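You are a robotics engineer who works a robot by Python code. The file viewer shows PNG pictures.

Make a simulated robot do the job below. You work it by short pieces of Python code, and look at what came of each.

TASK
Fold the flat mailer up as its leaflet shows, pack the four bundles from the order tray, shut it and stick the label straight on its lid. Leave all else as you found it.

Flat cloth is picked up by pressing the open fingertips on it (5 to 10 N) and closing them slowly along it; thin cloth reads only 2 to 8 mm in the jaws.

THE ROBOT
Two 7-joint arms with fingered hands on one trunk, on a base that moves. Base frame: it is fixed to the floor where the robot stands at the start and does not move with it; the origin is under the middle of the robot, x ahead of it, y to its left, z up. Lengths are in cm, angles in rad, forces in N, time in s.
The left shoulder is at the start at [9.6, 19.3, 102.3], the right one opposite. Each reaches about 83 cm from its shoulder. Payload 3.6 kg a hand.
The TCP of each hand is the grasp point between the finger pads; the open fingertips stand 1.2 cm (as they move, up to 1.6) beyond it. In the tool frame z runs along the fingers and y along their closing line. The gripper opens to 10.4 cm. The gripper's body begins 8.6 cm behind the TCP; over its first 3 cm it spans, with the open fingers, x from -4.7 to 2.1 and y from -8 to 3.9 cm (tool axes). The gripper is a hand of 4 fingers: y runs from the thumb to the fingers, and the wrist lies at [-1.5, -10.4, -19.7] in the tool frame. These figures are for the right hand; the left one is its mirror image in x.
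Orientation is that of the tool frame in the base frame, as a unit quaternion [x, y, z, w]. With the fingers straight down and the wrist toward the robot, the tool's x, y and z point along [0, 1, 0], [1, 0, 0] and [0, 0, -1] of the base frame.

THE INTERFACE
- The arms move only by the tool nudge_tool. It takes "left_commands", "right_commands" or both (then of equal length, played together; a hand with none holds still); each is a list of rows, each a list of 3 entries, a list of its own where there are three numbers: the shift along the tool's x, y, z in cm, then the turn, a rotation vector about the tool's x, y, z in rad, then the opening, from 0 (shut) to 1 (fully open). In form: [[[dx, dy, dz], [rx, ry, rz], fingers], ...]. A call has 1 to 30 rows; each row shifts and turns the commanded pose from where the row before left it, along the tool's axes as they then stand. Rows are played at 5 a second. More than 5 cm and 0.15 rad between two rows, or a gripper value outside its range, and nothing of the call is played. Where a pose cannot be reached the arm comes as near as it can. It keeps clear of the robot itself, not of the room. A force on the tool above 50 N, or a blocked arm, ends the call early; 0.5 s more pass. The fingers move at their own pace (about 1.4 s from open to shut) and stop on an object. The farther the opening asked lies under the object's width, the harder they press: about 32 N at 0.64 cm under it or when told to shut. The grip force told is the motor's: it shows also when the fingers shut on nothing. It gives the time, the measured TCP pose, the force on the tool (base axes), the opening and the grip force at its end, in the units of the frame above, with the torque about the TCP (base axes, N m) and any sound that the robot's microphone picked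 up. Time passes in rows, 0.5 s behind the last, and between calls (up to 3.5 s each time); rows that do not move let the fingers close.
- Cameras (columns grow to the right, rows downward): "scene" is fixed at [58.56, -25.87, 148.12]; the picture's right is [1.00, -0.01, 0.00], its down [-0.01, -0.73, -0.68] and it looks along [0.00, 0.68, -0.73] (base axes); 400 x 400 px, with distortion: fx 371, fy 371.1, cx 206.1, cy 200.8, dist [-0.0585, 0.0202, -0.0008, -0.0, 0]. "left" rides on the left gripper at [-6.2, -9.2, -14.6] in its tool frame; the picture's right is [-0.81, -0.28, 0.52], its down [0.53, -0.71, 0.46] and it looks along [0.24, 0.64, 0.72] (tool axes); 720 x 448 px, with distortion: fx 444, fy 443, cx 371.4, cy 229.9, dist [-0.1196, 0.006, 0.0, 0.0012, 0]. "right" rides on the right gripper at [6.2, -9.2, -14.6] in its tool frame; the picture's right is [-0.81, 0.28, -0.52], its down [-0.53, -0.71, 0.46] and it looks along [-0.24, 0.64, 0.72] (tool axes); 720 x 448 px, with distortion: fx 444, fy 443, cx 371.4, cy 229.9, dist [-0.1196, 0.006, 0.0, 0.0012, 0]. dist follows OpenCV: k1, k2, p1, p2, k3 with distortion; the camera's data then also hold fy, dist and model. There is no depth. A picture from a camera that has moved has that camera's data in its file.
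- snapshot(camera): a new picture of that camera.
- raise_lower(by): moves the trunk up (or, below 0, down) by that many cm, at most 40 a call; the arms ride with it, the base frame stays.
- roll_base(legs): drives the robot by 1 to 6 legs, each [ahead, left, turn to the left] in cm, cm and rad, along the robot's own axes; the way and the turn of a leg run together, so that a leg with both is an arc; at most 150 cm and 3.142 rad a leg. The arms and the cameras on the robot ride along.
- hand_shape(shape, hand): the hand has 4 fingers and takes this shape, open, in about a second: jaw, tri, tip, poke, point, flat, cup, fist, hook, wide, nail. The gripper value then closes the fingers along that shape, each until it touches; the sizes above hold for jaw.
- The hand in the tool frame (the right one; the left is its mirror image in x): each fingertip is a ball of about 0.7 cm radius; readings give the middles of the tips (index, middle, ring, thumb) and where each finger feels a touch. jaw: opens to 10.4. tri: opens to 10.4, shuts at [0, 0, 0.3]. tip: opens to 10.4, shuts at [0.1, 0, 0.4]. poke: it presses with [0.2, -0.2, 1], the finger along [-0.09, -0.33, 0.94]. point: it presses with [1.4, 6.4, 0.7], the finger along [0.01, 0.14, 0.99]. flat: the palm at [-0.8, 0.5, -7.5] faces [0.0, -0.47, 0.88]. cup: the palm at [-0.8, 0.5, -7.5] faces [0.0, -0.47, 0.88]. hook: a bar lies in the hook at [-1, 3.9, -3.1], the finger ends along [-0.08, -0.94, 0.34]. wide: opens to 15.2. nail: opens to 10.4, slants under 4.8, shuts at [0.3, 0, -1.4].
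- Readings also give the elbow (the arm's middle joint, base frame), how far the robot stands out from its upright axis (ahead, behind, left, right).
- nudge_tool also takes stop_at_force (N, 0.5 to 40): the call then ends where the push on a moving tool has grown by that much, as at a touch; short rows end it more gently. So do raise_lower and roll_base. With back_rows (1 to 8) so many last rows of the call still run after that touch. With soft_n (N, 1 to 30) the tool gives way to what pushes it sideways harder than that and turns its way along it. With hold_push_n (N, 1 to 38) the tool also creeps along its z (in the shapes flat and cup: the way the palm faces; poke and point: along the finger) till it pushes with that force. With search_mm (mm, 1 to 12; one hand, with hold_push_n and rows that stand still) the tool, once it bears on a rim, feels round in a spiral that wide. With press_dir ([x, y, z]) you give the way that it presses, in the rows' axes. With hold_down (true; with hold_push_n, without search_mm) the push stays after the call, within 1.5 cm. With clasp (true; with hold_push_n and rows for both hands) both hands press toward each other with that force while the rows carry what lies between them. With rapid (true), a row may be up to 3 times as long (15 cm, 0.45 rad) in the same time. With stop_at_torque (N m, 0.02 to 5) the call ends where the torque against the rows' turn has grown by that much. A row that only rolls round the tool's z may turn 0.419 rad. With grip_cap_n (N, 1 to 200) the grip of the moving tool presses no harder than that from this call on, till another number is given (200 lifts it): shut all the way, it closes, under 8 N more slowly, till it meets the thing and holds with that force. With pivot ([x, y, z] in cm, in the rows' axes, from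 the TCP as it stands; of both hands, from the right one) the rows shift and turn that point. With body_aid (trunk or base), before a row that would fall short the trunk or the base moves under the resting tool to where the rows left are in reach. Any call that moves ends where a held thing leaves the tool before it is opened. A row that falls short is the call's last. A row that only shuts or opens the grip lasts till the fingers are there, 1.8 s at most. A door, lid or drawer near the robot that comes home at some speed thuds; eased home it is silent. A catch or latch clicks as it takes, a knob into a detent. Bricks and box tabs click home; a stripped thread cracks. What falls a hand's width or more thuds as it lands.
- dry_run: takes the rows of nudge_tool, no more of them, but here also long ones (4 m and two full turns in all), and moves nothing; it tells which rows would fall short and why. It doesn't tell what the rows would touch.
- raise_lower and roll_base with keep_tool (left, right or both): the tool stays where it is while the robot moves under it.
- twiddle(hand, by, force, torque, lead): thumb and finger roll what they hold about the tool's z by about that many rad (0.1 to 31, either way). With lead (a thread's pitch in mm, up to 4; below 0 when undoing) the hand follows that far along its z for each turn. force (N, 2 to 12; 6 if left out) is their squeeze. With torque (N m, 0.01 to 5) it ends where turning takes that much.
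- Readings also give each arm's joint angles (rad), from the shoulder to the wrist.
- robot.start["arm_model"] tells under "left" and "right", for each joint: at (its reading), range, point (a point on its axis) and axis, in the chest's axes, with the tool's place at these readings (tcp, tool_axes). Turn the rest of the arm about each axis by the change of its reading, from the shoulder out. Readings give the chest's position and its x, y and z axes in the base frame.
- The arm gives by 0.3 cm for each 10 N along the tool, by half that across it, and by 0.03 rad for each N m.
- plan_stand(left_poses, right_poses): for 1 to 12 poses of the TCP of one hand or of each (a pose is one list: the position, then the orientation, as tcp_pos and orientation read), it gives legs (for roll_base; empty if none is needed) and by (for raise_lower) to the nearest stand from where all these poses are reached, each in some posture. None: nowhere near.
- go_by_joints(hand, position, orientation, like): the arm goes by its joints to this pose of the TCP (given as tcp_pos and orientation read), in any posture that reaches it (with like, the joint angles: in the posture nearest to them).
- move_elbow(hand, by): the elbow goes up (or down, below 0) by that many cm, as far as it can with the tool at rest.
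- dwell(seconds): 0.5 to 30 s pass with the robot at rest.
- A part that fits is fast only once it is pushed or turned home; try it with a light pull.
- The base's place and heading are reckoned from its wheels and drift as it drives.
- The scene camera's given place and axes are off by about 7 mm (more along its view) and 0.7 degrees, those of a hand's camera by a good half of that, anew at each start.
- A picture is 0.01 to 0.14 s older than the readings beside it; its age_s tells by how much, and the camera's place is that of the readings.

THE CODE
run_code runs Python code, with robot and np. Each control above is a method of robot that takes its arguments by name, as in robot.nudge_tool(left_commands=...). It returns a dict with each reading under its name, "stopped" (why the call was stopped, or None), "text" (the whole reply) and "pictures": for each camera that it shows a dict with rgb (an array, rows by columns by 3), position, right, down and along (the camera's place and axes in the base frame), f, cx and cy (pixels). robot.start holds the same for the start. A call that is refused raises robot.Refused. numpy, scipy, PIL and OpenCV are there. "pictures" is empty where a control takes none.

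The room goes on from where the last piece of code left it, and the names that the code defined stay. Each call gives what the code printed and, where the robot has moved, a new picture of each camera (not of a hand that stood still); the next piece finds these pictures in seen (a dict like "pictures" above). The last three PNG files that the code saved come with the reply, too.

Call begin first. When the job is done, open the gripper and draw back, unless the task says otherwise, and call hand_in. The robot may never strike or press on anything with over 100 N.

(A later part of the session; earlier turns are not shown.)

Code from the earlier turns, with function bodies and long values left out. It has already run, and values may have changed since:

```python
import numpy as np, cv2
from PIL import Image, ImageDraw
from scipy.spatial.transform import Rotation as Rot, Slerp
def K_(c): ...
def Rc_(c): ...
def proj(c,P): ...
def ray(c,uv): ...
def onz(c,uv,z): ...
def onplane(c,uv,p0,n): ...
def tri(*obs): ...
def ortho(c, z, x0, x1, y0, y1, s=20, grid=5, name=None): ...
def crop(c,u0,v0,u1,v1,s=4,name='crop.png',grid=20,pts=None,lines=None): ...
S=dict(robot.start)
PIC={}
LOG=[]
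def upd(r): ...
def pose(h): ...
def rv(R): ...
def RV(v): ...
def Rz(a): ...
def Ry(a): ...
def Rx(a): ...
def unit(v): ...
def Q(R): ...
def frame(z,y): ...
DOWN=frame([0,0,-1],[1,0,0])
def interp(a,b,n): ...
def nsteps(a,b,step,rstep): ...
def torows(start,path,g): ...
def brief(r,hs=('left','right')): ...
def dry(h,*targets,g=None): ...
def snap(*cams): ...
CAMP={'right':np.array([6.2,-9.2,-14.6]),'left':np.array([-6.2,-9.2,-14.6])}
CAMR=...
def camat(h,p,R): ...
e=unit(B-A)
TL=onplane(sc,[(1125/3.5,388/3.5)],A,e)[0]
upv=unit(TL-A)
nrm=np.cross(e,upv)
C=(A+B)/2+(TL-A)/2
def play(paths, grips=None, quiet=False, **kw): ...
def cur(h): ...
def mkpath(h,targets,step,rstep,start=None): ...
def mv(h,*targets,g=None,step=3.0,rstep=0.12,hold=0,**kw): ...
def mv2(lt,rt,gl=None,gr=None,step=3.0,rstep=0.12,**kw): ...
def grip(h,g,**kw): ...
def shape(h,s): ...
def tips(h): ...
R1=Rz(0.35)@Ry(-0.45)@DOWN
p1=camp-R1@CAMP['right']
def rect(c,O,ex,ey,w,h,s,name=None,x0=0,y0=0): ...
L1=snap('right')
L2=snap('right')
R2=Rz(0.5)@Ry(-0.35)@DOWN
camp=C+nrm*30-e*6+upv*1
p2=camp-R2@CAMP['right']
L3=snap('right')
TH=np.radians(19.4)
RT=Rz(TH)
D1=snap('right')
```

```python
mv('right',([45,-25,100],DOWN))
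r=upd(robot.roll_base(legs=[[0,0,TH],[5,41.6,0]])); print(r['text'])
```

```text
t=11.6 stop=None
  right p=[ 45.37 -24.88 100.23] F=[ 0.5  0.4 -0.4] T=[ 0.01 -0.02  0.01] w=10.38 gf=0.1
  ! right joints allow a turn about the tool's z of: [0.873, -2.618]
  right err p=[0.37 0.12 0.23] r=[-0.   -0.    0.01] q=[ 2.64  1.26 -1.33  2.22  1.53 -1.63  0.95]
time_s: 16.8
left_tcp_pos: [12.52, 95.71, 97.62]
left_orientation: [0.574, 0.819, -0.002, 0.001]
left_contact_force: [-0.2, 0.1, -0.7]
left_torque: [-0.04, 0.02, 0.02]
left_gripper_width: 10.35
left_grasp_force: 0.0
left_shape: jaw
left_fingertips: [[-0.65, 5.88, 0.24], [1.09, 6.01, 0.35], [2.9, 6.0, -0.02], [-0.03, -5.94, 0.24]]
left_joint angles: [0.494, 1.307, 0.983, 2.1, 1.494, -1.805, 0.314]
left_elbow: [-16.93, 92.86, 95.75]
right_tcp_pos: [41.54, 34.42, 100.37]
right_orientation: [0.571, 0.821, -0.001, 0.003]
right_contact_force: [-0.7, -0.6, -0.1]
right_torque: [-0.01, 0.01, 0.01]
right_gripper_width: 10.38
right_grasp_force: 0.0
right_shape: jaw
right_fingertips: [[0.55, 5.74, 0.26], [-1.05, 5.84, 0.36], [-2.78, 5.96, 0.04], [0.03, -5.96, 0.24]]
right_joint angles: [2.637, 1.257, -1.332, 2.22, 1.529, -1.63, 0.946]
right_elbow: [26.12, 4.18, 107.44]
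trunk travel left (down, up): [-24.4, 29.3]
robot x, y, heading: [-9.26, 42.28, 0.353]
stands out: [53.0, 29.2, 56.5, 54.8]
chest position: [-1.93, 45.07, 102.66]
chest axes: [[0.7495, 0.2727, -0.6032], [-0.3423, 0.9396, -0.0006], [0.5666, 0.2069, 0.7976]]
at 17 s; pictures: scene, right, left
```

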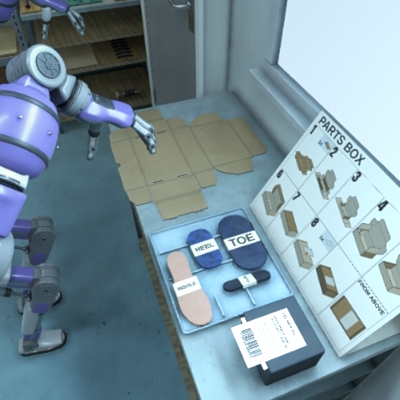

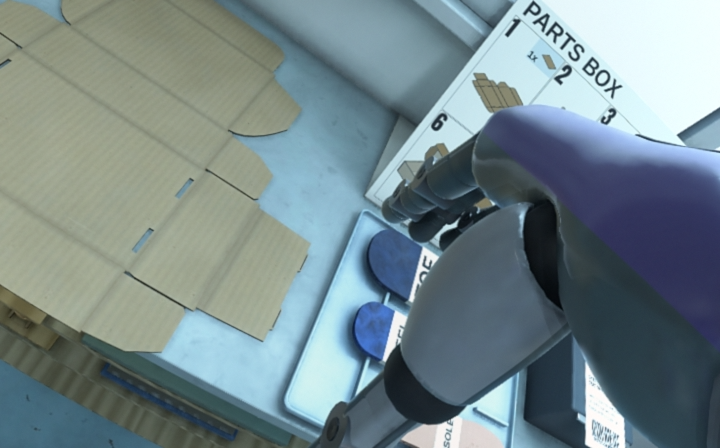

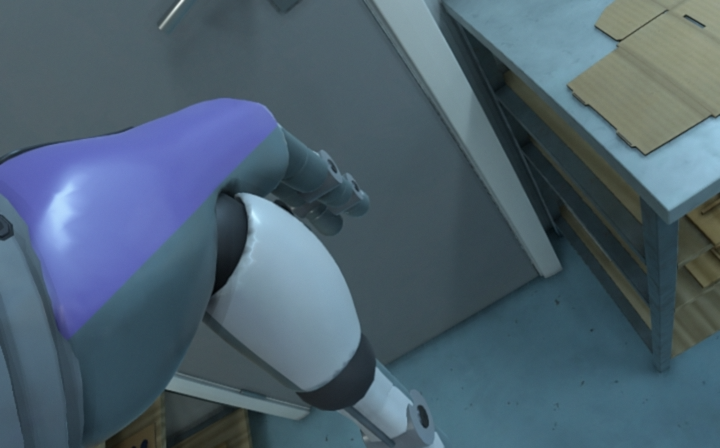

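```python
lib4 = r'''
TH=np.radians(19.4); RW=Rz(-TH); OW=np.array([0,41.6,0])
def w_p(p): return RW@np.array(p,float)-OW
def b_p(p): return RW.T@(np.array(p,float)+OW)
SCFIX=[np.eye(3),np.zeros(3)]
def w_cam(c,name=None):
    c=dict(c); c['position']=w_p(c['position'])
    for k in ('right','down','along'): c[k]=RW@np.array(c[k])
    if name=='scene':
        c['position']=c['position']+SCFIX[1]
        for k in ('right','down','along'): c[k]=SCFIX[0]@c[k]
    elif name in HFIX:
        M=Rc_(c).T; c['position']=c['position']+M@HFIX[name][1]; M=M@HFIX[name][0]
        c.update(right=M[:,0],down=M[:,1],along=M[:,2])
    return c
HFIX={}
def upd(r):
    for k,v in list(r.items()):
        if k=='pictures': continue
        if k.endswith(('_tcp_pos','_elbow')) or k=='chest position': v=w_p(v)
        elif k.endswith('_orientation'): v=Rot.from_matrix(RW@Rot.from_quat(v).as_matrix()).as_quat()
        elif k.endswith(('_contact_force','_torque')) : v=RW@np.array(v,float)
        r[k]=v; S[k]=v
    for k,v in (r.get('pictures') or {}).items(): PIC[k]=w_cam(v,k)
    LOG.append({k:v for k,v in r.items() if k!='pictures'})
    return r
def snap(*cams):
    for c in cams:
        r=robot.snapshot(camera=c)
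        for k,v in r['pictures'].items(): PIC[k]=w_cam(v,k)
    return PIC[cams[0]] if len(cams)==1 else [PIC[c] for c in cams]
def brief(r,hs=('left','right')):
    s='t=%.1f stop=%s'%(r['time_s'],r['stopped'])
    for h in hs:
        s+='\n  %s p=%s F=%s T=%s w=%.2f gf=%.1f'%(h,np.array(r[h+'_tcp_pos']),np.array(r[h+'_contact_force']),np.array(r[h+'_torque']),r[h+'_gripper_width'],r[h+'_grasp_force'])
    std=('time_s','left_','right_','trunk travel','robot x','stands out','chest ','left joints allow','right joints allow')
    for l in r['text'].split('\n'):
        if l.strip() and not l.startswith(std): s+='\n  ! '+l
        elif 'touch' in l or 'mean' in l: s+='\n  ! '+l
    print(s)
def wait(t=0.5,hs=('left','right')):
    r=upd(robot.dwell(seconds=t)); brief(r,hs); return r
def gbj(h,p,R,like=None):
    kw={} if like is None else {'like':list(like)}
    r=upd(robot.go_by_joints(hand=h,position=b_p(p).tolist(),orientation=Q(RW.T@R),**kw)); brief(r,(h,)); print(S[h+'_joint angles']); return r
'''
open('lib4.py','w').write(lib4); exec(lib4)
wait()
r=upd(robot.raise_lower(by=12)); print(r['text'])
print(S['chest position'],S['left_tcp_pos'],S['right_tcp_pos'])
```

```text
t=17.3 stop=None
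  left p=[43.6  44.4  97.69] F=[ 0.24 -0.51  0.4 ] T=[0. 0. 0.] w=10.35 gf=0.0
  right p=[ 50.65 -22.95 100.33] F=[-0.28  0.42  0.1 ] T=[0.03 0.01 0.  ] w=10.38 gf=0.1
  ! left_mean force: [-0.04, -0.16, 0.04]
  ! right_mean force: [-0.16, -0.09, -0.03]
time_s: 19.4
left_tcp_pos: [12.53, 95.44, 109.66]
left_orientation: [0.574, 0.819, -0.001, 0.001]
left_contact_force: [-0.4, -0.2, -0.3]
left_torque: [0.02, -0.03, -0.01]
left_gripper_width: 10.35
left_grasp_force: 0.0
left_shape: jaw
left_fingertips: [[-0.65, 5.88, 0.24], [1.09, 6.01, 0.35], [2.9, 6.0, -0.02], [-0.03, -5.94, 0.24]]
left_joint angles: [0.637, 1.333, 0.723, 2.042, 1.459, -1.805, 0.314]
left_elbow: [-17.04, 92.95, 108.01]
right_tcp_pos: [41.58, 34.45, 112.44]
right_orientation: [0.57, 0.822, 0.002, 0.002]
right_contact_force: [-0.3, -0.4, 0.3]
right_torque: [-0.02, 0.01, -0.02]
right_gripper_width: 10.38
right_grasp_force: 0.0
right_shape: jaw
right_fingertips: [[0.55, 5.74, 0.26], [-1.05, 5.84, 0.36], [-2.78, 5.96, 0.04], [0.03, -5.96, 0.24]]
right_joint angles: [1.974, 1.063, -0.668, 2.142, 1.365, -1.902, 0.871]
right_elbow: [29.14, 7.64, 113.16]
trunk travel left (down, up): [-36.4, 17.3]
robot x, y, heading: [-9.26, 42.26, 0.353]
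stands out: [53.0, 26.9, 56.6, 53.4]
chest position: [-4.02, 44.16, 114.2]
chest axes: [[0.8071, 0.294, -0.512], [-0.3423, 0.9396, -0.0001], [0.4811, 0.1753, 0.859]]
[ 10.88   1.39 114.2 ] [ 43.52  44.26 109.66] [ 50.66 -22.92 112.44]
at 19 s; pictures: scene, right, left
```

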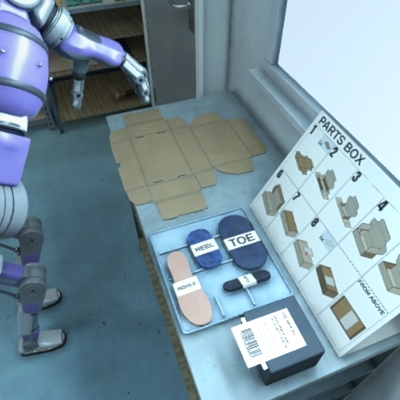

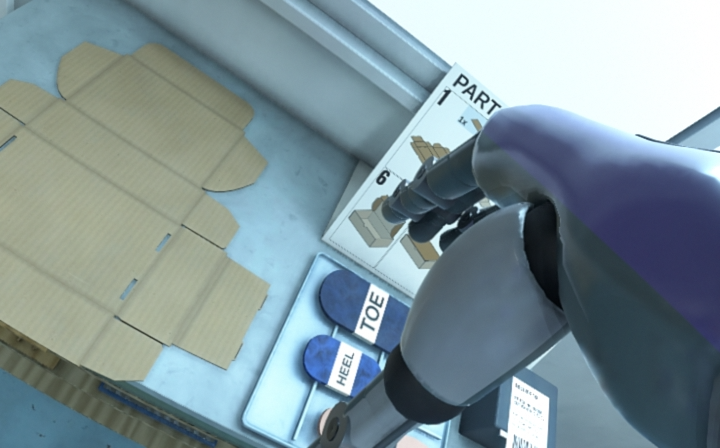

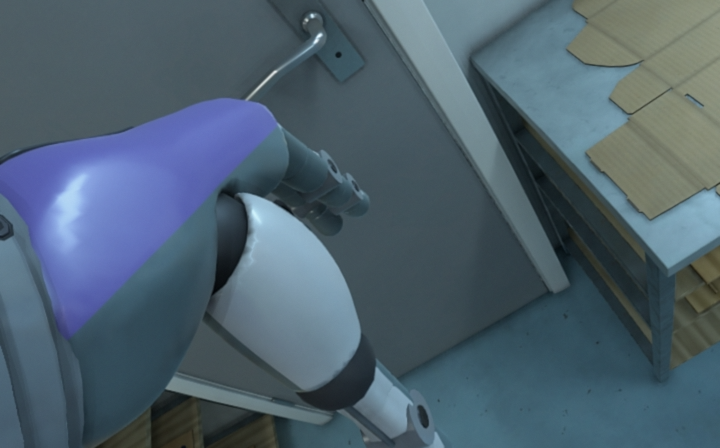

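```python
mv2([([56,20,108],DOWN)],[([56,-20,108],DOWN)])
wait()
a1,b1,s1=snap('left','right','scene')
ortho(a1,76.8,45,100,-32,32,s=18,name='oa.png'); ortho(b1,76.8,45,100,-32,32,s=18,name='ob.png');
```

```text
t=21.9 stop=None
  left p=[ 56.03  20.02 108.02] F=[-0.35 -0.41 -0.2 ] T=[-0.01 -0.03  0.02] w=10.35 gf=0.0
  right p=[ 56.01 -19.84 107.7 ] F=[ 0.63 -0.01 -0.1 ] T=[-0.03  0.02 -0.01] w=10.38 gf=0.1
  left err p=[0.03 0.02 0.02] r=[0.01 0.   0.  ] q=[ 0.07  2.39  0.68  2.05  1.65 -0.93  1.11]
  right err p=[ 0.01  0.16 -0.3 ] r=[-0.01  0.    0.  ] q=[ 1.93  0.96 -0.84  2.06  1.19 -1.78  0.9 ]
t=22.4 stop=None
  left p=[ 56.04  20.02 108.01] F=[-0.16  0.16  0.4 ] T=[ 0.01  0.02 -0.03] w=10.35 gf=0.1
  right p=[ 56.03 -19.89 107.69] F=[-0.23 -0.34  0.  ] T=[0.02 0.02 0.02] w=10.38 gf=0.1
  ! left_mean force: [0.04, -0.34, -0.06]
  ! right_mean force: [0.05, 0.38, -0.46]
at 22 s; pictures: scene, right, left, oa.png, ob.png
```

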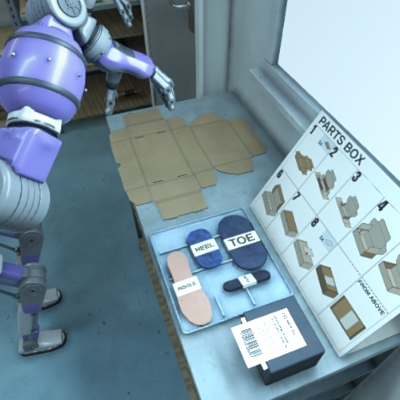

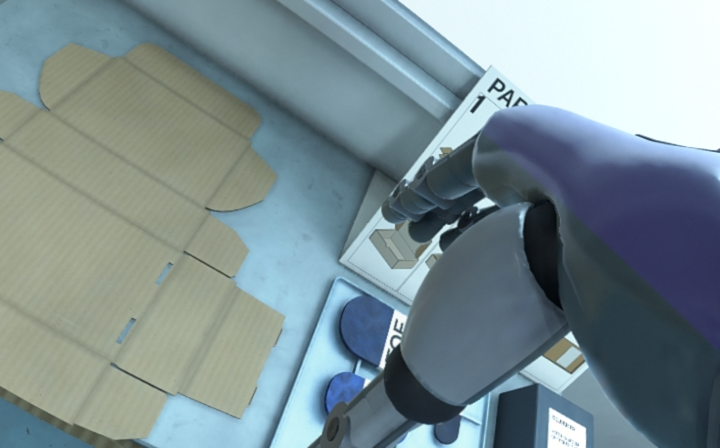

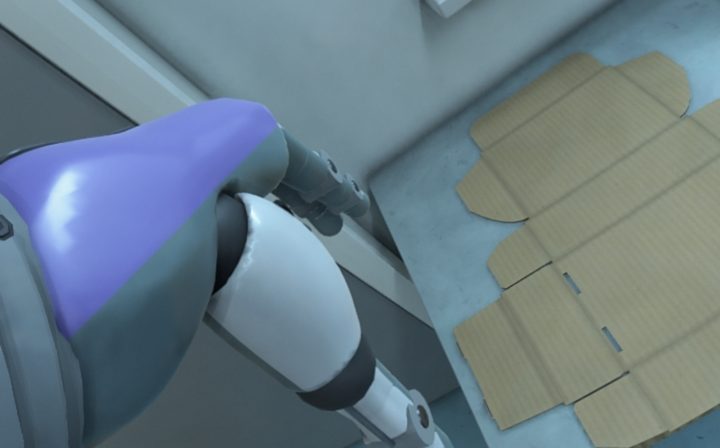

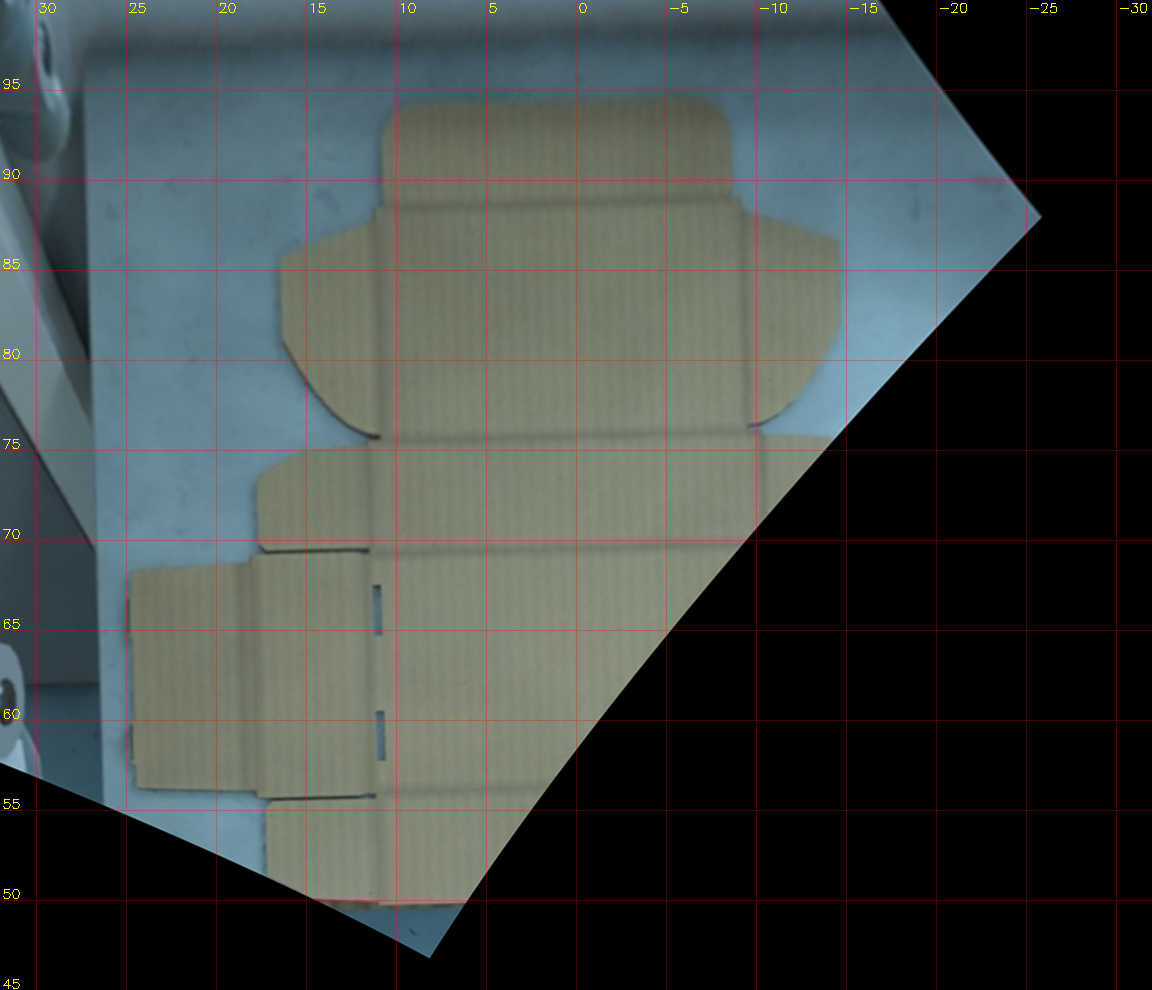

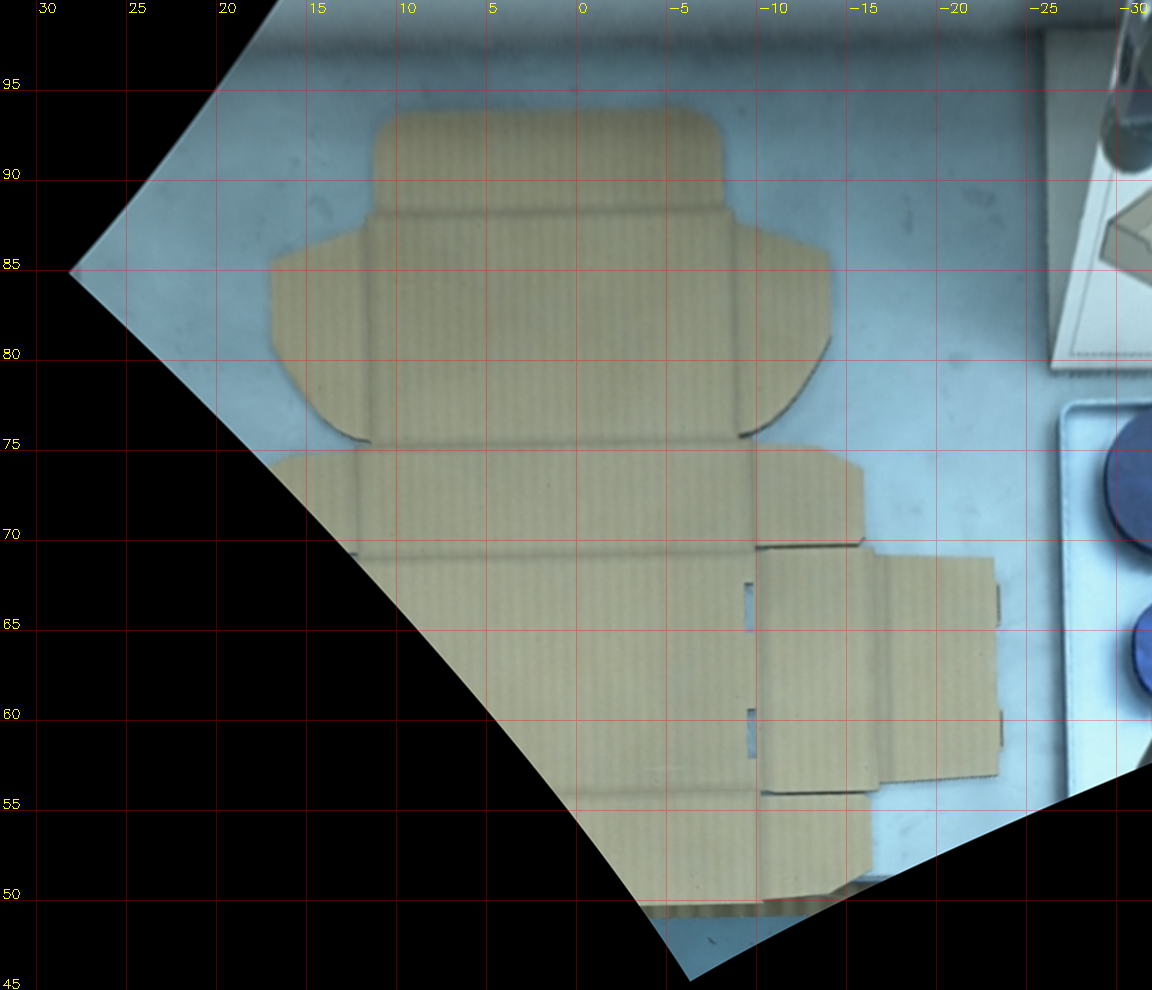

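```python
lib5 = r'''
from scipy.optimize import least_squares
AM=robot.start['arm_model']
def chest():
    return np.array(S['chest position'],float),RW@np.array(S['chest axes'],float).T
def fk(h,q,ch=None):
    m=AM[h]; R=np.eye(3); t=np.zeros(3); pts=[]
    for i in range(7):
        a=unit(m['axis'][i]); p=np.array(m['point'][i]); pts.append(R@p+t)
        Ri=RV(a*(q[i]-m['at'][i])); t=R@(p-Ri@p)+t; R=R@Ri
    c,Rc=ch or chest()
    return c+Rc@(R@np.array(m['tcp'])+t),Rc@R@np.array(m['tool_axes']).T,c+np.array(pts)@Rc.T
QN=np.array([1.5,0.8,-0.5,1.8,1.1,-1.2,0.8])
def ik(h,p,R,q0=None,w=0.3,ch=None,qn=None):
    lo,hi=np.array(AM[h]['range']).T; lo=lo+0.04; hi=hi-0.04; ch=ch or chest()
    q0=np.clip(np.array(S[h+'_joint angles'] if q0 is None else q0,float),lo+1e-3,hi-1e-3); qn=q0 if qn is None else qn
    def f(q):
        a,B,_=fk(h,q,ch); return np.r_[a-p,30*rv(B@R.T),w*(q-qn)]
    s=least_squares(f,q0,bounds=(lo,hi),max_nfev=60); r=s.fun
    return s.x,np.linalg.norm(r[:3]),np.linalg.norm(r[3:6])/30
'''
open('lib5.py','w').write(lib5); exec(lib5)
for h in ('left','right'):
    a,B,pts=fk(h,S[h+'_joint angles']); print(a,pose(h)[0],rv(B@pose(h)[1].T)); print(pts, S[h+'_elbow'])
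print(ik('left',np.array([56,20,108]),DOWN,S['right_joint angles']))
print(S['chest axes'])
```

```text
[ 56.    20.05 108.14] [ 56.04  20.02 108.01] [-0. -0. -0.]
[[ 12.46  13.89 113.17]
 [ 12.39  20.69 113.17]
 [ 15.35  27.12 119.29]
 [ 24.86  40.81 133.7 ]
 [ 32.84  35.4  133.02]
 [ 45.53  21.4  127.86]
 [ 48.85  21.44 123.47]] [ 25.    40.73 133.57]
[ 55.85 -19.99 107.81] [ 56.03 -19.89 107.69] [-0. -0. -0.]
[[ 12.73 -11.03 113.17]
 [ 12.8  -17.83 113.17]
 [ 18.13 -25.47 112.25]
 [ 32.65 -42.03 111.72]
 [ 38.4  -36.44 117.12]
 [ 45.4  -21.4  127.53]
 [ 48.71 -21.42 123.14]] [ 32.51 -41.84 111.97]
(array([ 1.97,  0.86, -0.88,  2.05,  1.16, -1.82,  0.96]), np.float64(0.0005537453971742826), np.float64(1.744560456600846e-05))
[[0.8075, 0.2942, -0.5112], [-0.3423, 0.9396, 0.0], [0.4804, 0.175, 0.8594]]
at 22 s; pictures: none, as the robot has not moved
```

```python
q,_,_=ik('left',np.array([54,20,105]),DOWN,np.array([1.5,1.1,-0.5,2.05,1.2,-1.8,0.8])); print(q)
gbj('left',[54,20,105],DOWN,like=q)
print(S['left_elbow'],S['chest position'])
```

```text
[ 1.72  0.8  -0.66  2.17  1.04 -1.93  0.94]
t=25.9 stop=None
  left p=[ 53.98  19.85 104.96] F=[ 0.27 -0.73  0.3 ] T=[-0.02 -0.02 -0.01] w=10.35 gf=0.3
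[1.78, 0.845, -0.733, 2.168, 1.084, -1.885, 0.97]
[ 34.05  43.05 108.1 ] [ 10.88   1.38 114.22]
at 26 s; pictures: scene, left
```

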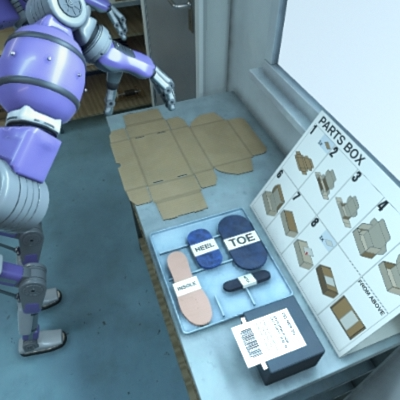

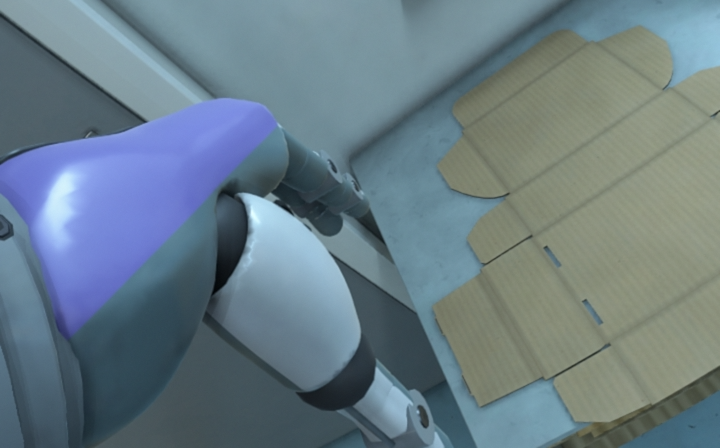

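```python
VIEWS=[('left',a1),('right',b1)]
def mir(p,R):
    M=np.diag([1,-1,1.]); return (M@np.array(p,float), M@R@np.diag([-1,1,1.]))
cands=[([60,-14,98],Rz(0.3)@Ry(0.0)@DOWN),([62,-12,96],Rz(-0.35)@Rx(0.25)@DOWN),([64,-16,100],Rz(0.9)@Ry(-0.1)@DOWN),([54,-10,92],Rz(0.2)@Ry(-0.4)@DOWN)]
for p,R in cands:
    print(ik('right',np.array(p),R), proj(camat('right',np.array(p),R),[[62,0,76.8],[62,-10,76.8],[82,0,76.8]]).round().tolist())
```

```text
(array([ 1.76,  0.87, -0.97,  1.98,  1.07, -1.45,  0.67]), np.float64(0.001654903821044751), np.float64(4.5393029315381906e-05)) [[126.0, 255.0], [212.0, 345.0], [283.0, 153.0]]
(array([ 1.68,  0.76, -0.98,  2.  ,  0.78, -1.62,  1.42]), np.float64(0.0022306531213068343), np.float64(9.554615222703024e-05)) [[128.0, 412.0], [269.0, 420.0], [179.0, 195.0]]
(array([ 1.68,  0.81, -0.75,  1.61,  1.47, -1.35, -0.27]), np.float64(0.005645626431070299), np.float64(0.00021288291672655774)) [[155.0, 253.0], [172.0, 360.0], [337.0, 248.0]]
(array([ 1.41,  0.98, -1.11,  2.46,  0.26, -1.33,  1.19]), np.float64(0.005740300372513929), np.float64(0.0002546169215528264)) [[163.0, 299.0], [273.0, 383.0], [274.0, 210.0]]
at 26 s; pictures: none, as the robot has not moved
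```

```python
mv('left',([54,30,105],DOWN),quiet=True)
for p,R in cands:
    mv('right',(p,R),hold=3); VIEWS.append(('right',snap('right')))
mv('right',([54,-28,105],DOWN),quiet=True)
for p,R in cands:
    mv('left',mir(p,R),hold=3); VIEWS.append(('left',snap('left')))
mv('left',([56,24,102],DOWN),hold=3)
VIEWS.append(('left',snap('left'))); VIEWS.append(('right',snap('right')))
ims=[ortho(c,76.8,46,98,-28,28,s=8,grid=0) for h,c in VIEWS]
Image.fromarray(np.vstack([np.hstack(ims[i:i+4]) for i in (0,4,8)])).save('m.png')
```

```text
t=28.9 stop=None
  right p=[ 59.85 -14.04  97.85] F=[-0.09  0.35 -0.5 ] T=[-0.01 -0.01 -0.02] w=10.38 gf=0.0
  ! left_mean force: [-0.1, -0.16, 0.03]
  ! right_mean force: [0.34, 0.4, -0.18]
  right err p=[-0.15 -0.04 -0.15] r=[ 0.01  0.   -0.  ] q=[ 1.75  0.88 -0.96  1.98  1.07 -1.46  0.67]
t=30.8 stop=None
  right p=[ 62.14 -11.95  96.25] F=[ 0.15 -0.48  0.4 ] T=[ 0.01 -0.   -0.04] w=10.38 gf=0.1
  ! left_mean force: [-0.13, 0.22, -0.11]
  ! right_mean force: [-0.21, 0.16, -0.3]
  right err p=[0.14 0.05 0.25] r=[-0.    0.    0.01] q=[ 1.68  0.75 -0.97  2.    0.78 -1.63  1.41]
t=33.7 stop=None
  right p=[ 63.96 -15.93  99.96] F=[ 0.41 -0.04 -1.  ] T=[-0.01  0.03  0.02] w=10.38 gf=0.0
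  ! left_mean force: [-0.13, 0.12, 0.13]
  ! right_mean force: [0.09, 0.48, 0.21]
  right err p=[-0.04  0.07 -0.04] r=[-0.  0. -0.] q=[ 1.76  0.86 -0.87  1.61  1.53 -1.28 -0.26]
t=35.8 stop=None
  right p=[ 54.11 -10.06  91.83] F=[0.11 0.92 0.  ] T=[-0.02 -0.   -0.02] w=10.38 gf=0.0
  ! left_mean force: [0.01, -0.04, -0.06]
  ! right_mean force: [0.36, -0.1, -0.03]
  right err p=[ 0.11 -0.06 -0.17] r=[-0.  0. -0.] q=[ 1.28  0.94 -0.96  2.46  0.27 -1.36  1.1 ]
t=39.9 stop=None
  left p=[59.88 13.95 98.04] F=[-0.74 -0.59 -0.3 ] T=[-0.03 -0.01  0.02] w=10.35 gf=0.0
  ! left_mean force: [0.39, -0.15, 0.02]
  ! right_mean force: [-0.17, 0.12, -0.21]
  left err p=[-0.12 -0.05  0.04] r=[-0.  0.  0.] q=[ 1.72  0.73 -0.91  1.96  0.99 -1.55  0.69]
t=41.8 stop=None
  left p=[62.01 12.12 95.98] F=[-0.38 -0.18 -0.3 ] T=[-0.01 -0.01  0.02] w=10.35 gf=0.1
  ! left_mean force: [0.37, 0.44, -0.01]
  ! right_mean force: [0.14, 0.18, 0.14]
  left err p=[ 0.01  0.12 -0.02] r=[-0.   -0.   -0.01] q=[ 1.61  0.61 -0.89  1.97  0.68 -1.71  1.37]
t=44.7 stop=None
  left p=[64.01 16.02 99.99] F=[ 0.12 -0.26 -0.5 ] T=[-0.04  0.    0.01] w=10.35 gf=0.0
  ! left_mean force: [0.04, -0.21, -0.09]
  ! right_mean force: [-0.6, 0.33, -0.07]
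  left err p=[ 0.01  0.02 -0.01] r=[-0.01 -0.    0.  ] q=[ 1.72  0.75 -0.81  1.61  1.44 -1.32 -0.2 ]
t=46.8 stop=None
  left p=[54.11  9.92 92.21] F=[ 0.26  0.12 -0.4 ] T=[ 0.02 -0.03  0.  ] w=10.35 gf=0.1
  ! left_mean force: [-0.07, 0.17, -0.15]
  ! right_mean force: [-0.4, 0.29, -0.04]
  left err p=[ 0.11 -0.08  0.21] r=[-0.    0.    0.01] q=[ 1.27  0.76 -0.94  2.43  0.22 -1.46  1.02]
t=48.7 stop=None
  left p=[ 56.03  24.3  101.84] F=[ 0.06 -0.13 -0.1 ] T=[-0.02 -0.02  0.  ] w=10.35 gf=0.0
  ! left_mean force: [-0.09, 0.1, 0.12]
  ! right_mean force: [0.19, -0.25, 0.11]
  left err p=[ 0.03  0.3  -0.16] r=[ 0. -0. -0.] q=[ 1.61  0.93 -0.63  2.12  1.02 -1.77  0.81]
at 49 s; pictures: scene, right, left, m.png
```

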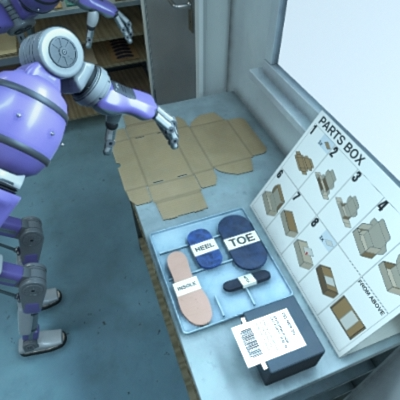

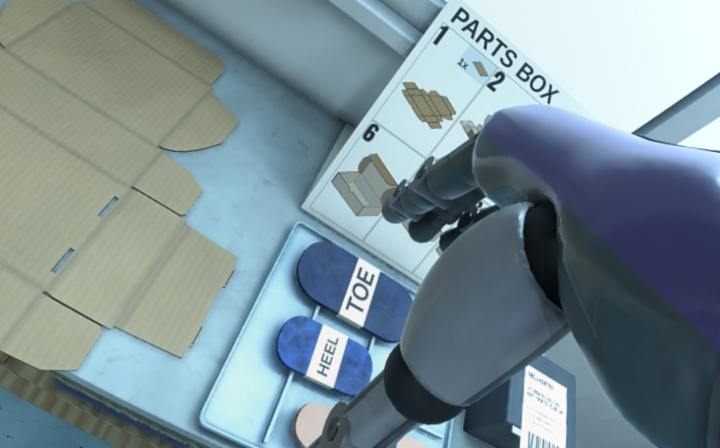

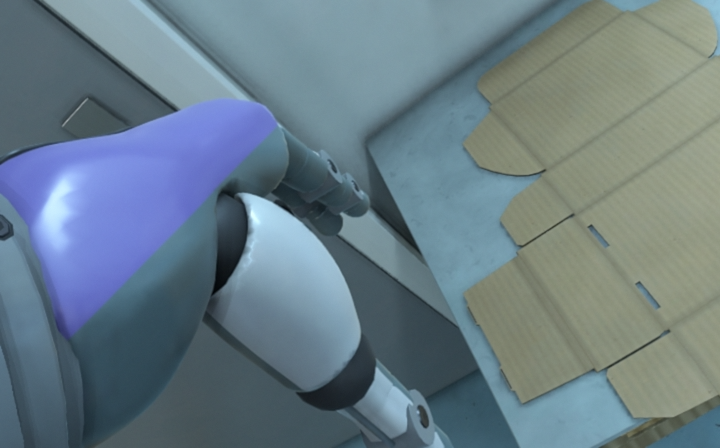

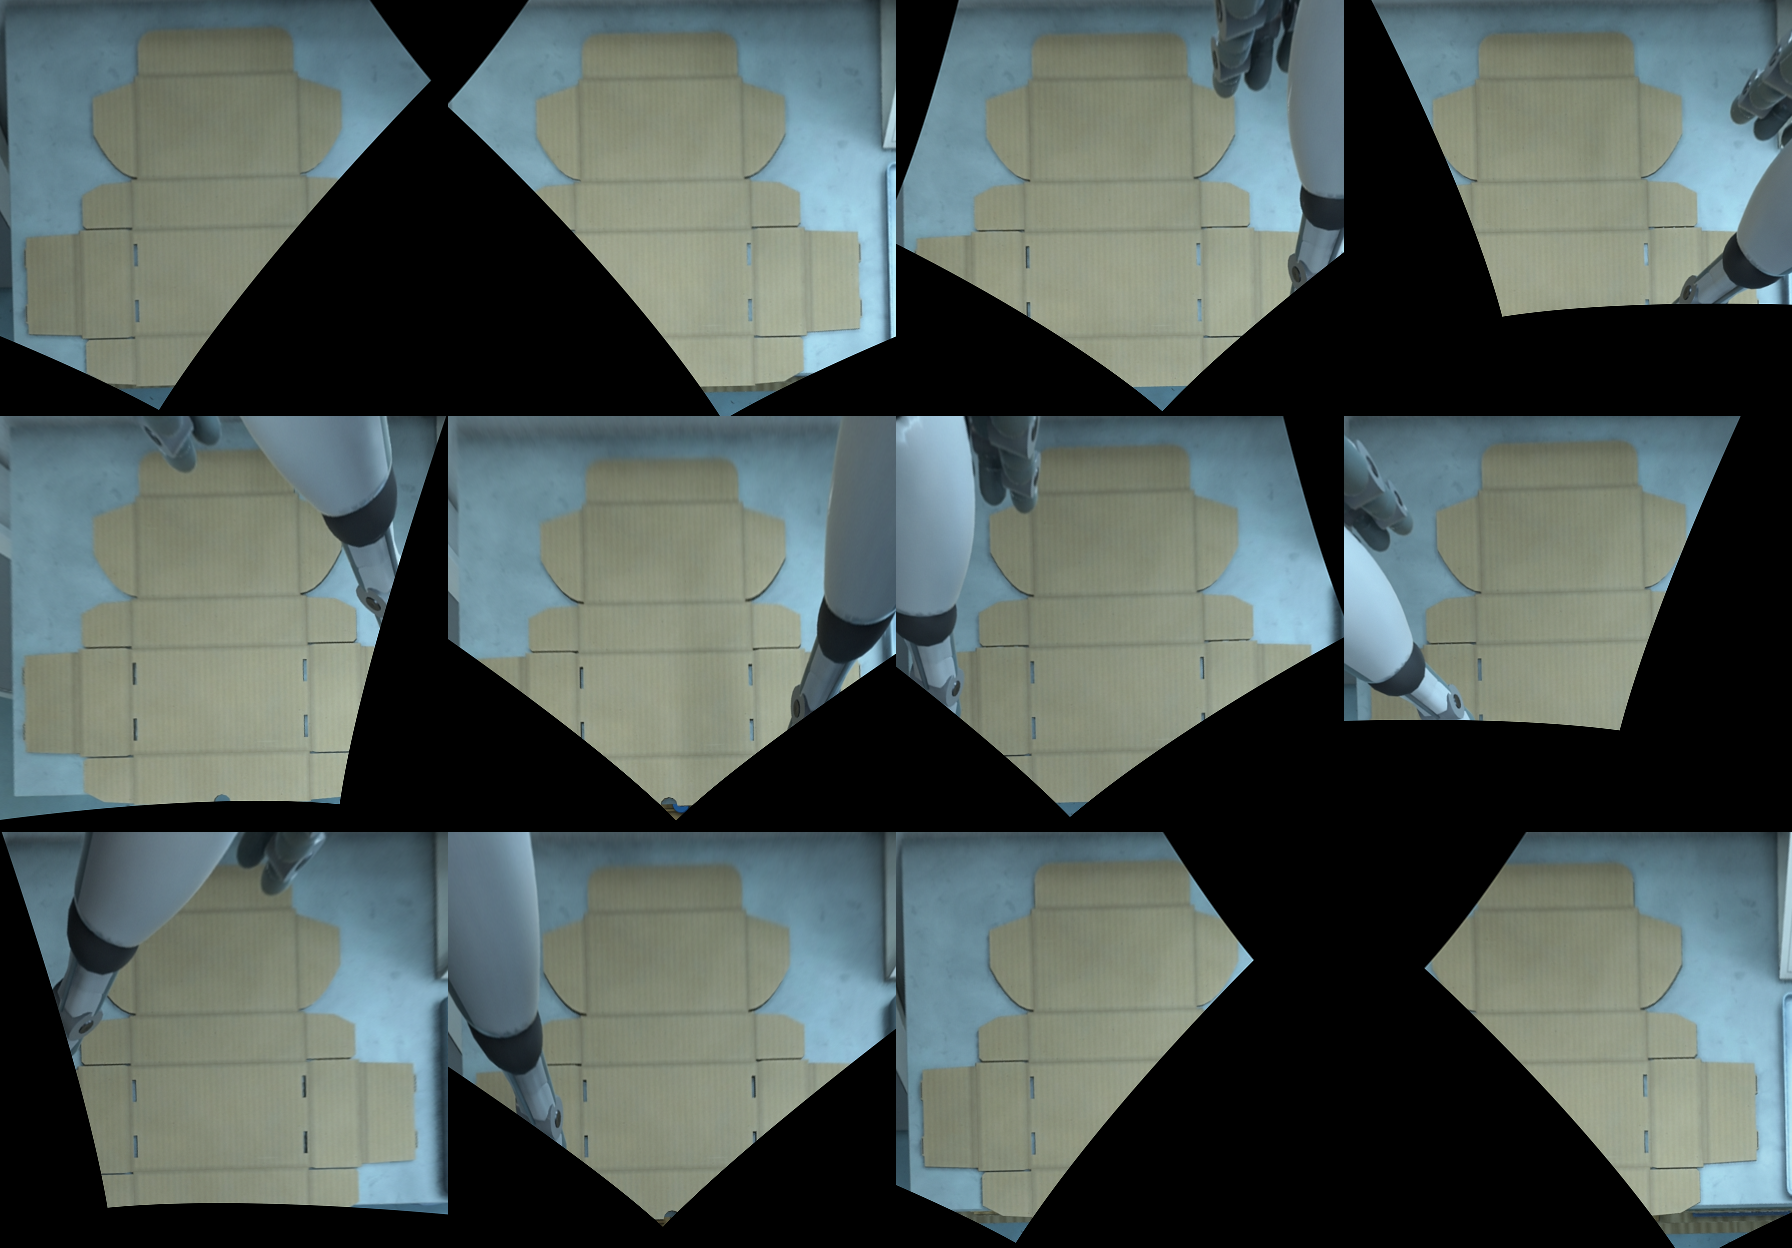

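```python
def tanmap(rgb):
    f=rgb.astype(np.float32); t=(f[...,0]-f[...,2])
    return np.clip((t+8)/28,0,1)
def handmask(h):
    m=np.ones((448,720),np.uint8)*255
    poly=np.array([[375,205],[400,170],[470,130],[490,95],[720,95],[720,448],[295,448],[375,360],[395,300],[410,250]])
    if h=='left': poly=np.array([[378,205],[350,160],[280,110],[260,88],[0,88],[0,448],[462,448],[390,350],[365,280],[350,240]])
    cv2.fillPoly(m,[poly],0); m[:3]=0;m[-3:]=0;m[:,:3]=0;m[:,-3:]=0
    return m
feats=[(85.7,16.7),(86.3,-14.4),(88,11.3),(88.4,-8.8),(93.5,10.3),(93.8,-7.6),(75.5,12),(76,-10),(69.3,18),(69.7,-16.3),(66.2,11.3),(59.2,11.1),(66.3,-9.8),(59.3,-10),(68.3,25),(56.2,24.7),(69.1,-23.4),(57,-23.6),(55.7,17.6),(56,-16.6),(74,17.6),(74.3,-15.8)]
def patch(h,c,f,z,r,s=20):
    cc=dict(c); cc['rgb']=cv2.GaussianBlur(tanmap(c['rgb']),(0,0),0.5); t=ortho(cc,z,f[0]-r,f[0]+r,f[1]-r,f[1]+r,s=s,grid=0)
    cc['rgb']=handmask(h) if h!='scene' else np.full((400,400),255,np.uint8); m=ortho(cc,z,f[0]-r,f[0]+r,f[1]-r,f[1]+r,s=s,grid=0)
    return t,m.min()>250
OBS=[]
for j,f in enumerate(feats):
    ok=[i for i,(h,c) in enumerate(VIEWS) if patch(h,c,f,76.8,2.2)[1]]
    if len(ok)<2: continue
    ref=max(ok,key=lambda i:-ray(VIEWS[i][1],proj(VIEWS[i][1],[*f,76.8]))[0,2])
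    T=patch(*VIEWS[ref],f,76.8,1.8)[0]
    for i in ok:
        I=patch(*VIEWS[i],f,76.8,3.0)[0]; res=cv2.matchTemplate(I,T,cv2.TM_CCOEFF_NORMED); _,mx,_,loc=cv2.minMaxLoc(res)
        c0=(np.array(res.shape)-1)/2
        if mx>0.75: OBS.append((i,j,proj(VIEWS[i][1],[f[0]-(loc[1]-c0[0])/20,f[1]-(loc[0]-c0[1])/20,76.8])[0]))
print(len(OBS))
def fixcam(c,x):
    c=dict(c); M=Rc_(c).T; c['position']=c['position']+M@x[3:6]; M=M@RV(x[:3]); c.update(right=M[:,0],down=M[:,1],along=M[:,2]); return c
def resf(x):
    cs=[fixcam(fixcam(c,x[:6] if h=='left' else x[6:12]),x[12+3*len(feats)+6*i:][:6]) for i,(h,c) in enumerate(VIEWS)]; P=x[12:12+3*len(feats)].reshape(-1,3)
    r=[proj(cs[i],P[j])[0]-uv for i,j,uv in OBS]
    pv=x[12+3*len(feats):].reshape(-1,6)
    return np.r_[np.ravel(r)/0.7,x[0:3]/0.007,x[3:6]/0.4,x[6:9]/0.007,x[9:12]/0.4,(P[:,2]-P[:,2].mean())/0.3,(P[:,:2]-feats).ravel()/3,pv[:,:3].ravel()/0.001,pv[:,3:].ravel()/0.04]
x0=np.r_[np.zeros(12),np.c_[feats,np.full(len(feats),76.8)].ravel(),np.zeros(6*len(VIEWS))]
print(np.sqrt(np.mean(resf(x0)[:2*len(OBS)]**2))*.7)
sol=least_squares(resf,x0,loss='soft_l1',x_scale='jac',max_nfev=30); x=sol.x
print(np.sqrt(np.mean(resf(x)[:2*len(OBS)]**2))*.7)
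print(np.round(x[:12].reshape(4,3),4).tolist()); FP=x[12:12+3*len(feats)].reshape(-1,3); print(FP)
```

```text
135
2.5434732953206356
0.2596284144177985
[[-0.0022, -0.0003, 0.0028], [-0.1808, 0.3736, 0.4251], [0.0032, 0.0051, -0.0047], [-0.299, 0.0804, 0.5862]]
[[ 85.81  17.16  76.16]
 [ 86.96 -14.62  76.12]
 [ 88.2   11.7   76.09]
 [ 89.1   -8.93  76.07]
 [ 93.58  10.68  76.19]
 [ 94.49  -7.7   76.13]
 [ 75.66  12.46  76.09]
 [ 76.63 -10.05  76.01]
 [ 69.44  18.52  76.13]
 [ 70.26 -16.53  76.07]
 [ 66.08  11.76  76.15]
 [ 59.39  11.62  76.14]
 [ 66.82  -9.87  76.09]
 [ 59.78 -10.05  76.1 ]
 [ 68.42  25.52  76.17]
 [ 56.33  25.29  76.11]
 [ 69.7  -23.65  76.1 ]
 [ 57.51 -23.79  76.02]
 [ 55.75  18.13  76.11]
 [ 56.5  -16.85  76.04]
 [ 74.09  18.08  76.18]
 [ 74.89 -16.03  76.09]]
at 49 s; pictures: none, as the robot has not moved
```

```python
HFIX['left']=(RV(x[0:3]),x[3:6].copy()); HFIX['right']=(RV(x[6:9]),x[9:12].copy())
np.save('hfix.npy',x[:12]); XCAL=x[:12].copy()
def lookpose(h,campos,target,roll,uv=None):
    uv=uv or ((540,230) if h=='left' else (200,230))
    dc=unit([(uv[0]-371.4)/444,(uv[1]-229.9)/443,1]); dt=CAMR[h]@dc
    d=unit(np.array(target,float)-campos)
    # rotation taking dt to d, with the hand's long axis as near to 'roll' as can be
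    ax=unit([0,0.88,0.47]); F1=frame(dt,ax); F2=frame(d,roll); R=F2@F1.T
    return np.array(campos,float)-R@CAMP[h],R
def findlook(h,campos,target,uv=None,q0=None,zmin=84):
    best=[]
    d=unit(np.array(target,float)-campos); F=frame(d,[1,0,0.3])
    for a in np.arange(-np.pi,np.pi,0.3):
        p,R=lookpose(h,np.array(campos,float),target,F@[np.sin(a),np.cos(a),0],uv)
        if min((p+R@np.array(v))[2] for v in ([0,7,1],[0,-7,1]))<zmin: continue
        q,ep,er=ik(h,p,R,q0)
        if ep<0.2 and er<0.01: best.append((np.linalg.norm(q-np.array(S[h+'_joint angles'] if q0 is None else q0)),a,p,R,q))
    best.sort(key=lambda t:t[0]); return best
for b in findlook('left',[58,27,108],[58,-10,100])[:4]: print(b[0],b[1],b[2],b[4],b[3]@[0,.88,.47])
```

```text
1.2779361928132018 0.7584073464102046 [55.83 11.97 97.71] [ 1.12  0.51 -0.17  1.52  1.78 -1.52  0.84] [ 0.47 -0.78 -0.41]
1.3140474439461725 1.0584073464102044 [53.9  11.77 98.64] [ 1.07  0.58 -0.19  1.63  1.84 -1.49  1.19] [ 0.37 -0.75 -0.54]
1.3512557960894558 0.45840734641020475 [57.96 12.05 97.39] [ 1.19  0.45 -0.15  1.4   1.75 -1.54  0.5 ] [ 0.51 -0.81 -0.27]
1.4522693531873705 1.3584073464102042 [ 52.33  11.46 100.09] [ 1.05  0.67 -0.24  1.73  1.92 -1.45  1.52] [ 0.25 -0.73 -0.63]
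at 49 s; pictures: none, as the robot has not moved
```

```python
b=findlook('left',[58,27,108],[58,-10,100])[0]
mv('left',(b[2],b[3]))
mv('right',([62,-8,93],DOWN),hold=2)
def sideview(c,h,rng=(-16,14,-24,4),s=14,xt=0):
    p,R=pose(h); im=rect(c,p+R@[xt,rng[0],rng[2]],R[:,1],R[:,2],rng[1]-rng[0],rng[3]-rng[2],s)
    for y in range(-15,rng[1],5): cv2.line(im,(int((y-rng[0])*s),0),(int((y-rng[0])*s),im.shape[0]),(255,0,0) if y else (255,255,0),1)
    for z in range(-20,rng[3],5): cv2.line(im,(0,int((z-rng[2])*s)),(im.shape[1],int((z-rng[2])*s)),(255,0,0) if z else (255,255,0),1)
    return im
SH={}
def shot(name):
    c=snap('left'); im=sideview(c,'right',s=16); cv2.putText(im,name,(5,20),0,0.7,(255,255,0),2); SH[name]=(im,c,pose('right'),S['right_fingertips']); print(name,S['right_fingertips'],S['right_gripper_width'])
shot('jaw'); grip('right',0.0); shot('jaw0')
for s_ in ('poke','point','flat','hook'):
    shape('right',s_); shot(s_)
Image.fromarray(np.vstack([np.hstack([SH[k][0] for k in ks]) for ks in (('jaw','jaw0','poke'),('point','flat','hook'))])).save('m.png')
```

```text
t=51.7 stop=None
  left p=[55.67 11.71 97.72] F=[-0.09  0.03 -0.2 ] T=[-0.03 -0.01  0.01] w=10.35 gf=0.0
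  left err p=[-0.17 -0.27  0.01] r=[ 0. -0.  0.] q=[ 1.13  0.6  -0.29  1.54  1.88 -1.41  0.82]
t=54.0 stop=None
  right p=[61.81 -7.43 93.4 ] F=[ 0.72 -0.36  0.1 ] T=[0.   0.01 0.  ] w=10.38 gf=0.0
  ! left_mean force: [-0.12, -0.4, 0.01]
  ! right_mean force: [0.51, 0.24, -0.32]
  right err p=[-0.19  0.57  0.4 ] r=[-0. -0.  0.] q=[ 1.68  0.59 -1.02  1.91  0.72 -1.66  1.03]
jaw [[0.55, 5.74, 0.26], [-1.05, 5.84, 0.36], [-2.78, 5.96, 0.04], [0.03, -5.96, 0.24]] 10.38
t=57.9 stop=None
  right p=[61.81 -7.44 93.4 ] F=[-0.15  0.48  0.4 ] T=[-0.01  0.03  0.06] w=0.00 gf=22.7
  ! left_mean force: [-0.03, -0.18, -0.03]
  ! right_mean force: [0.09, -0.14, 0.02]
jaw0 [[0.61, 0.26, 0.39], [-1.1, 0.21, 0.47], [-2.61, 0.4, 0.02], [-0.06, -0.76, 0.22]] 0.0
right poke None [[0.19, 0.14, 0.36], [-0.87, -0.35, -4.51], [-2.48, -0.75, -5.0], [1.16, -0.18, -3.77]]
poke [[0.19, 0.14, 0.36], [-0.87, -0.35, -4.51], [-2.48, -0.75, -5.0], [1.16, -0.18, -3.77]] 0.0
right point None [[1.42, 6.51, -0.08], [-1.07, -0.79, -5.46], [-2.51, -1.03, -5.82], [1.84, 3.3, -2.61]]
point [[1.42, 6.51, -0.08], [-1.07, -0.79, -5.46], [-2.51, -1.03, -5.82], [1.84, 3.3, -2.61]] 0.0
right flat None [[1.15, 9.55, -2.26], [-1.09, 9.93, -1.27], [-3.21, 8.85, -1.36], [4.19, 5.59, -4.71]]
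flat [[1.15, 9.55, -2.26], [-1.09, 9.93, -1.27], [-3.21, 8.85, -1.36], [4.19, 5.59, -4.71]] 9.6
right hook None [[0.74, 3.57, -1.57], [-0.98, 4.08, -0.83], [-2.92, 3.51, -1.29], [4.87, 4.99, -4.29]]
hook [[0.74, 3.57, -1.57], [-0.98, 4.08, -0.83], [-2.92, 3.51, -1.29], [4.87, 4.99, -4.29]] 4.0
at 63 s; pictures: scene, right, left, m.png
```

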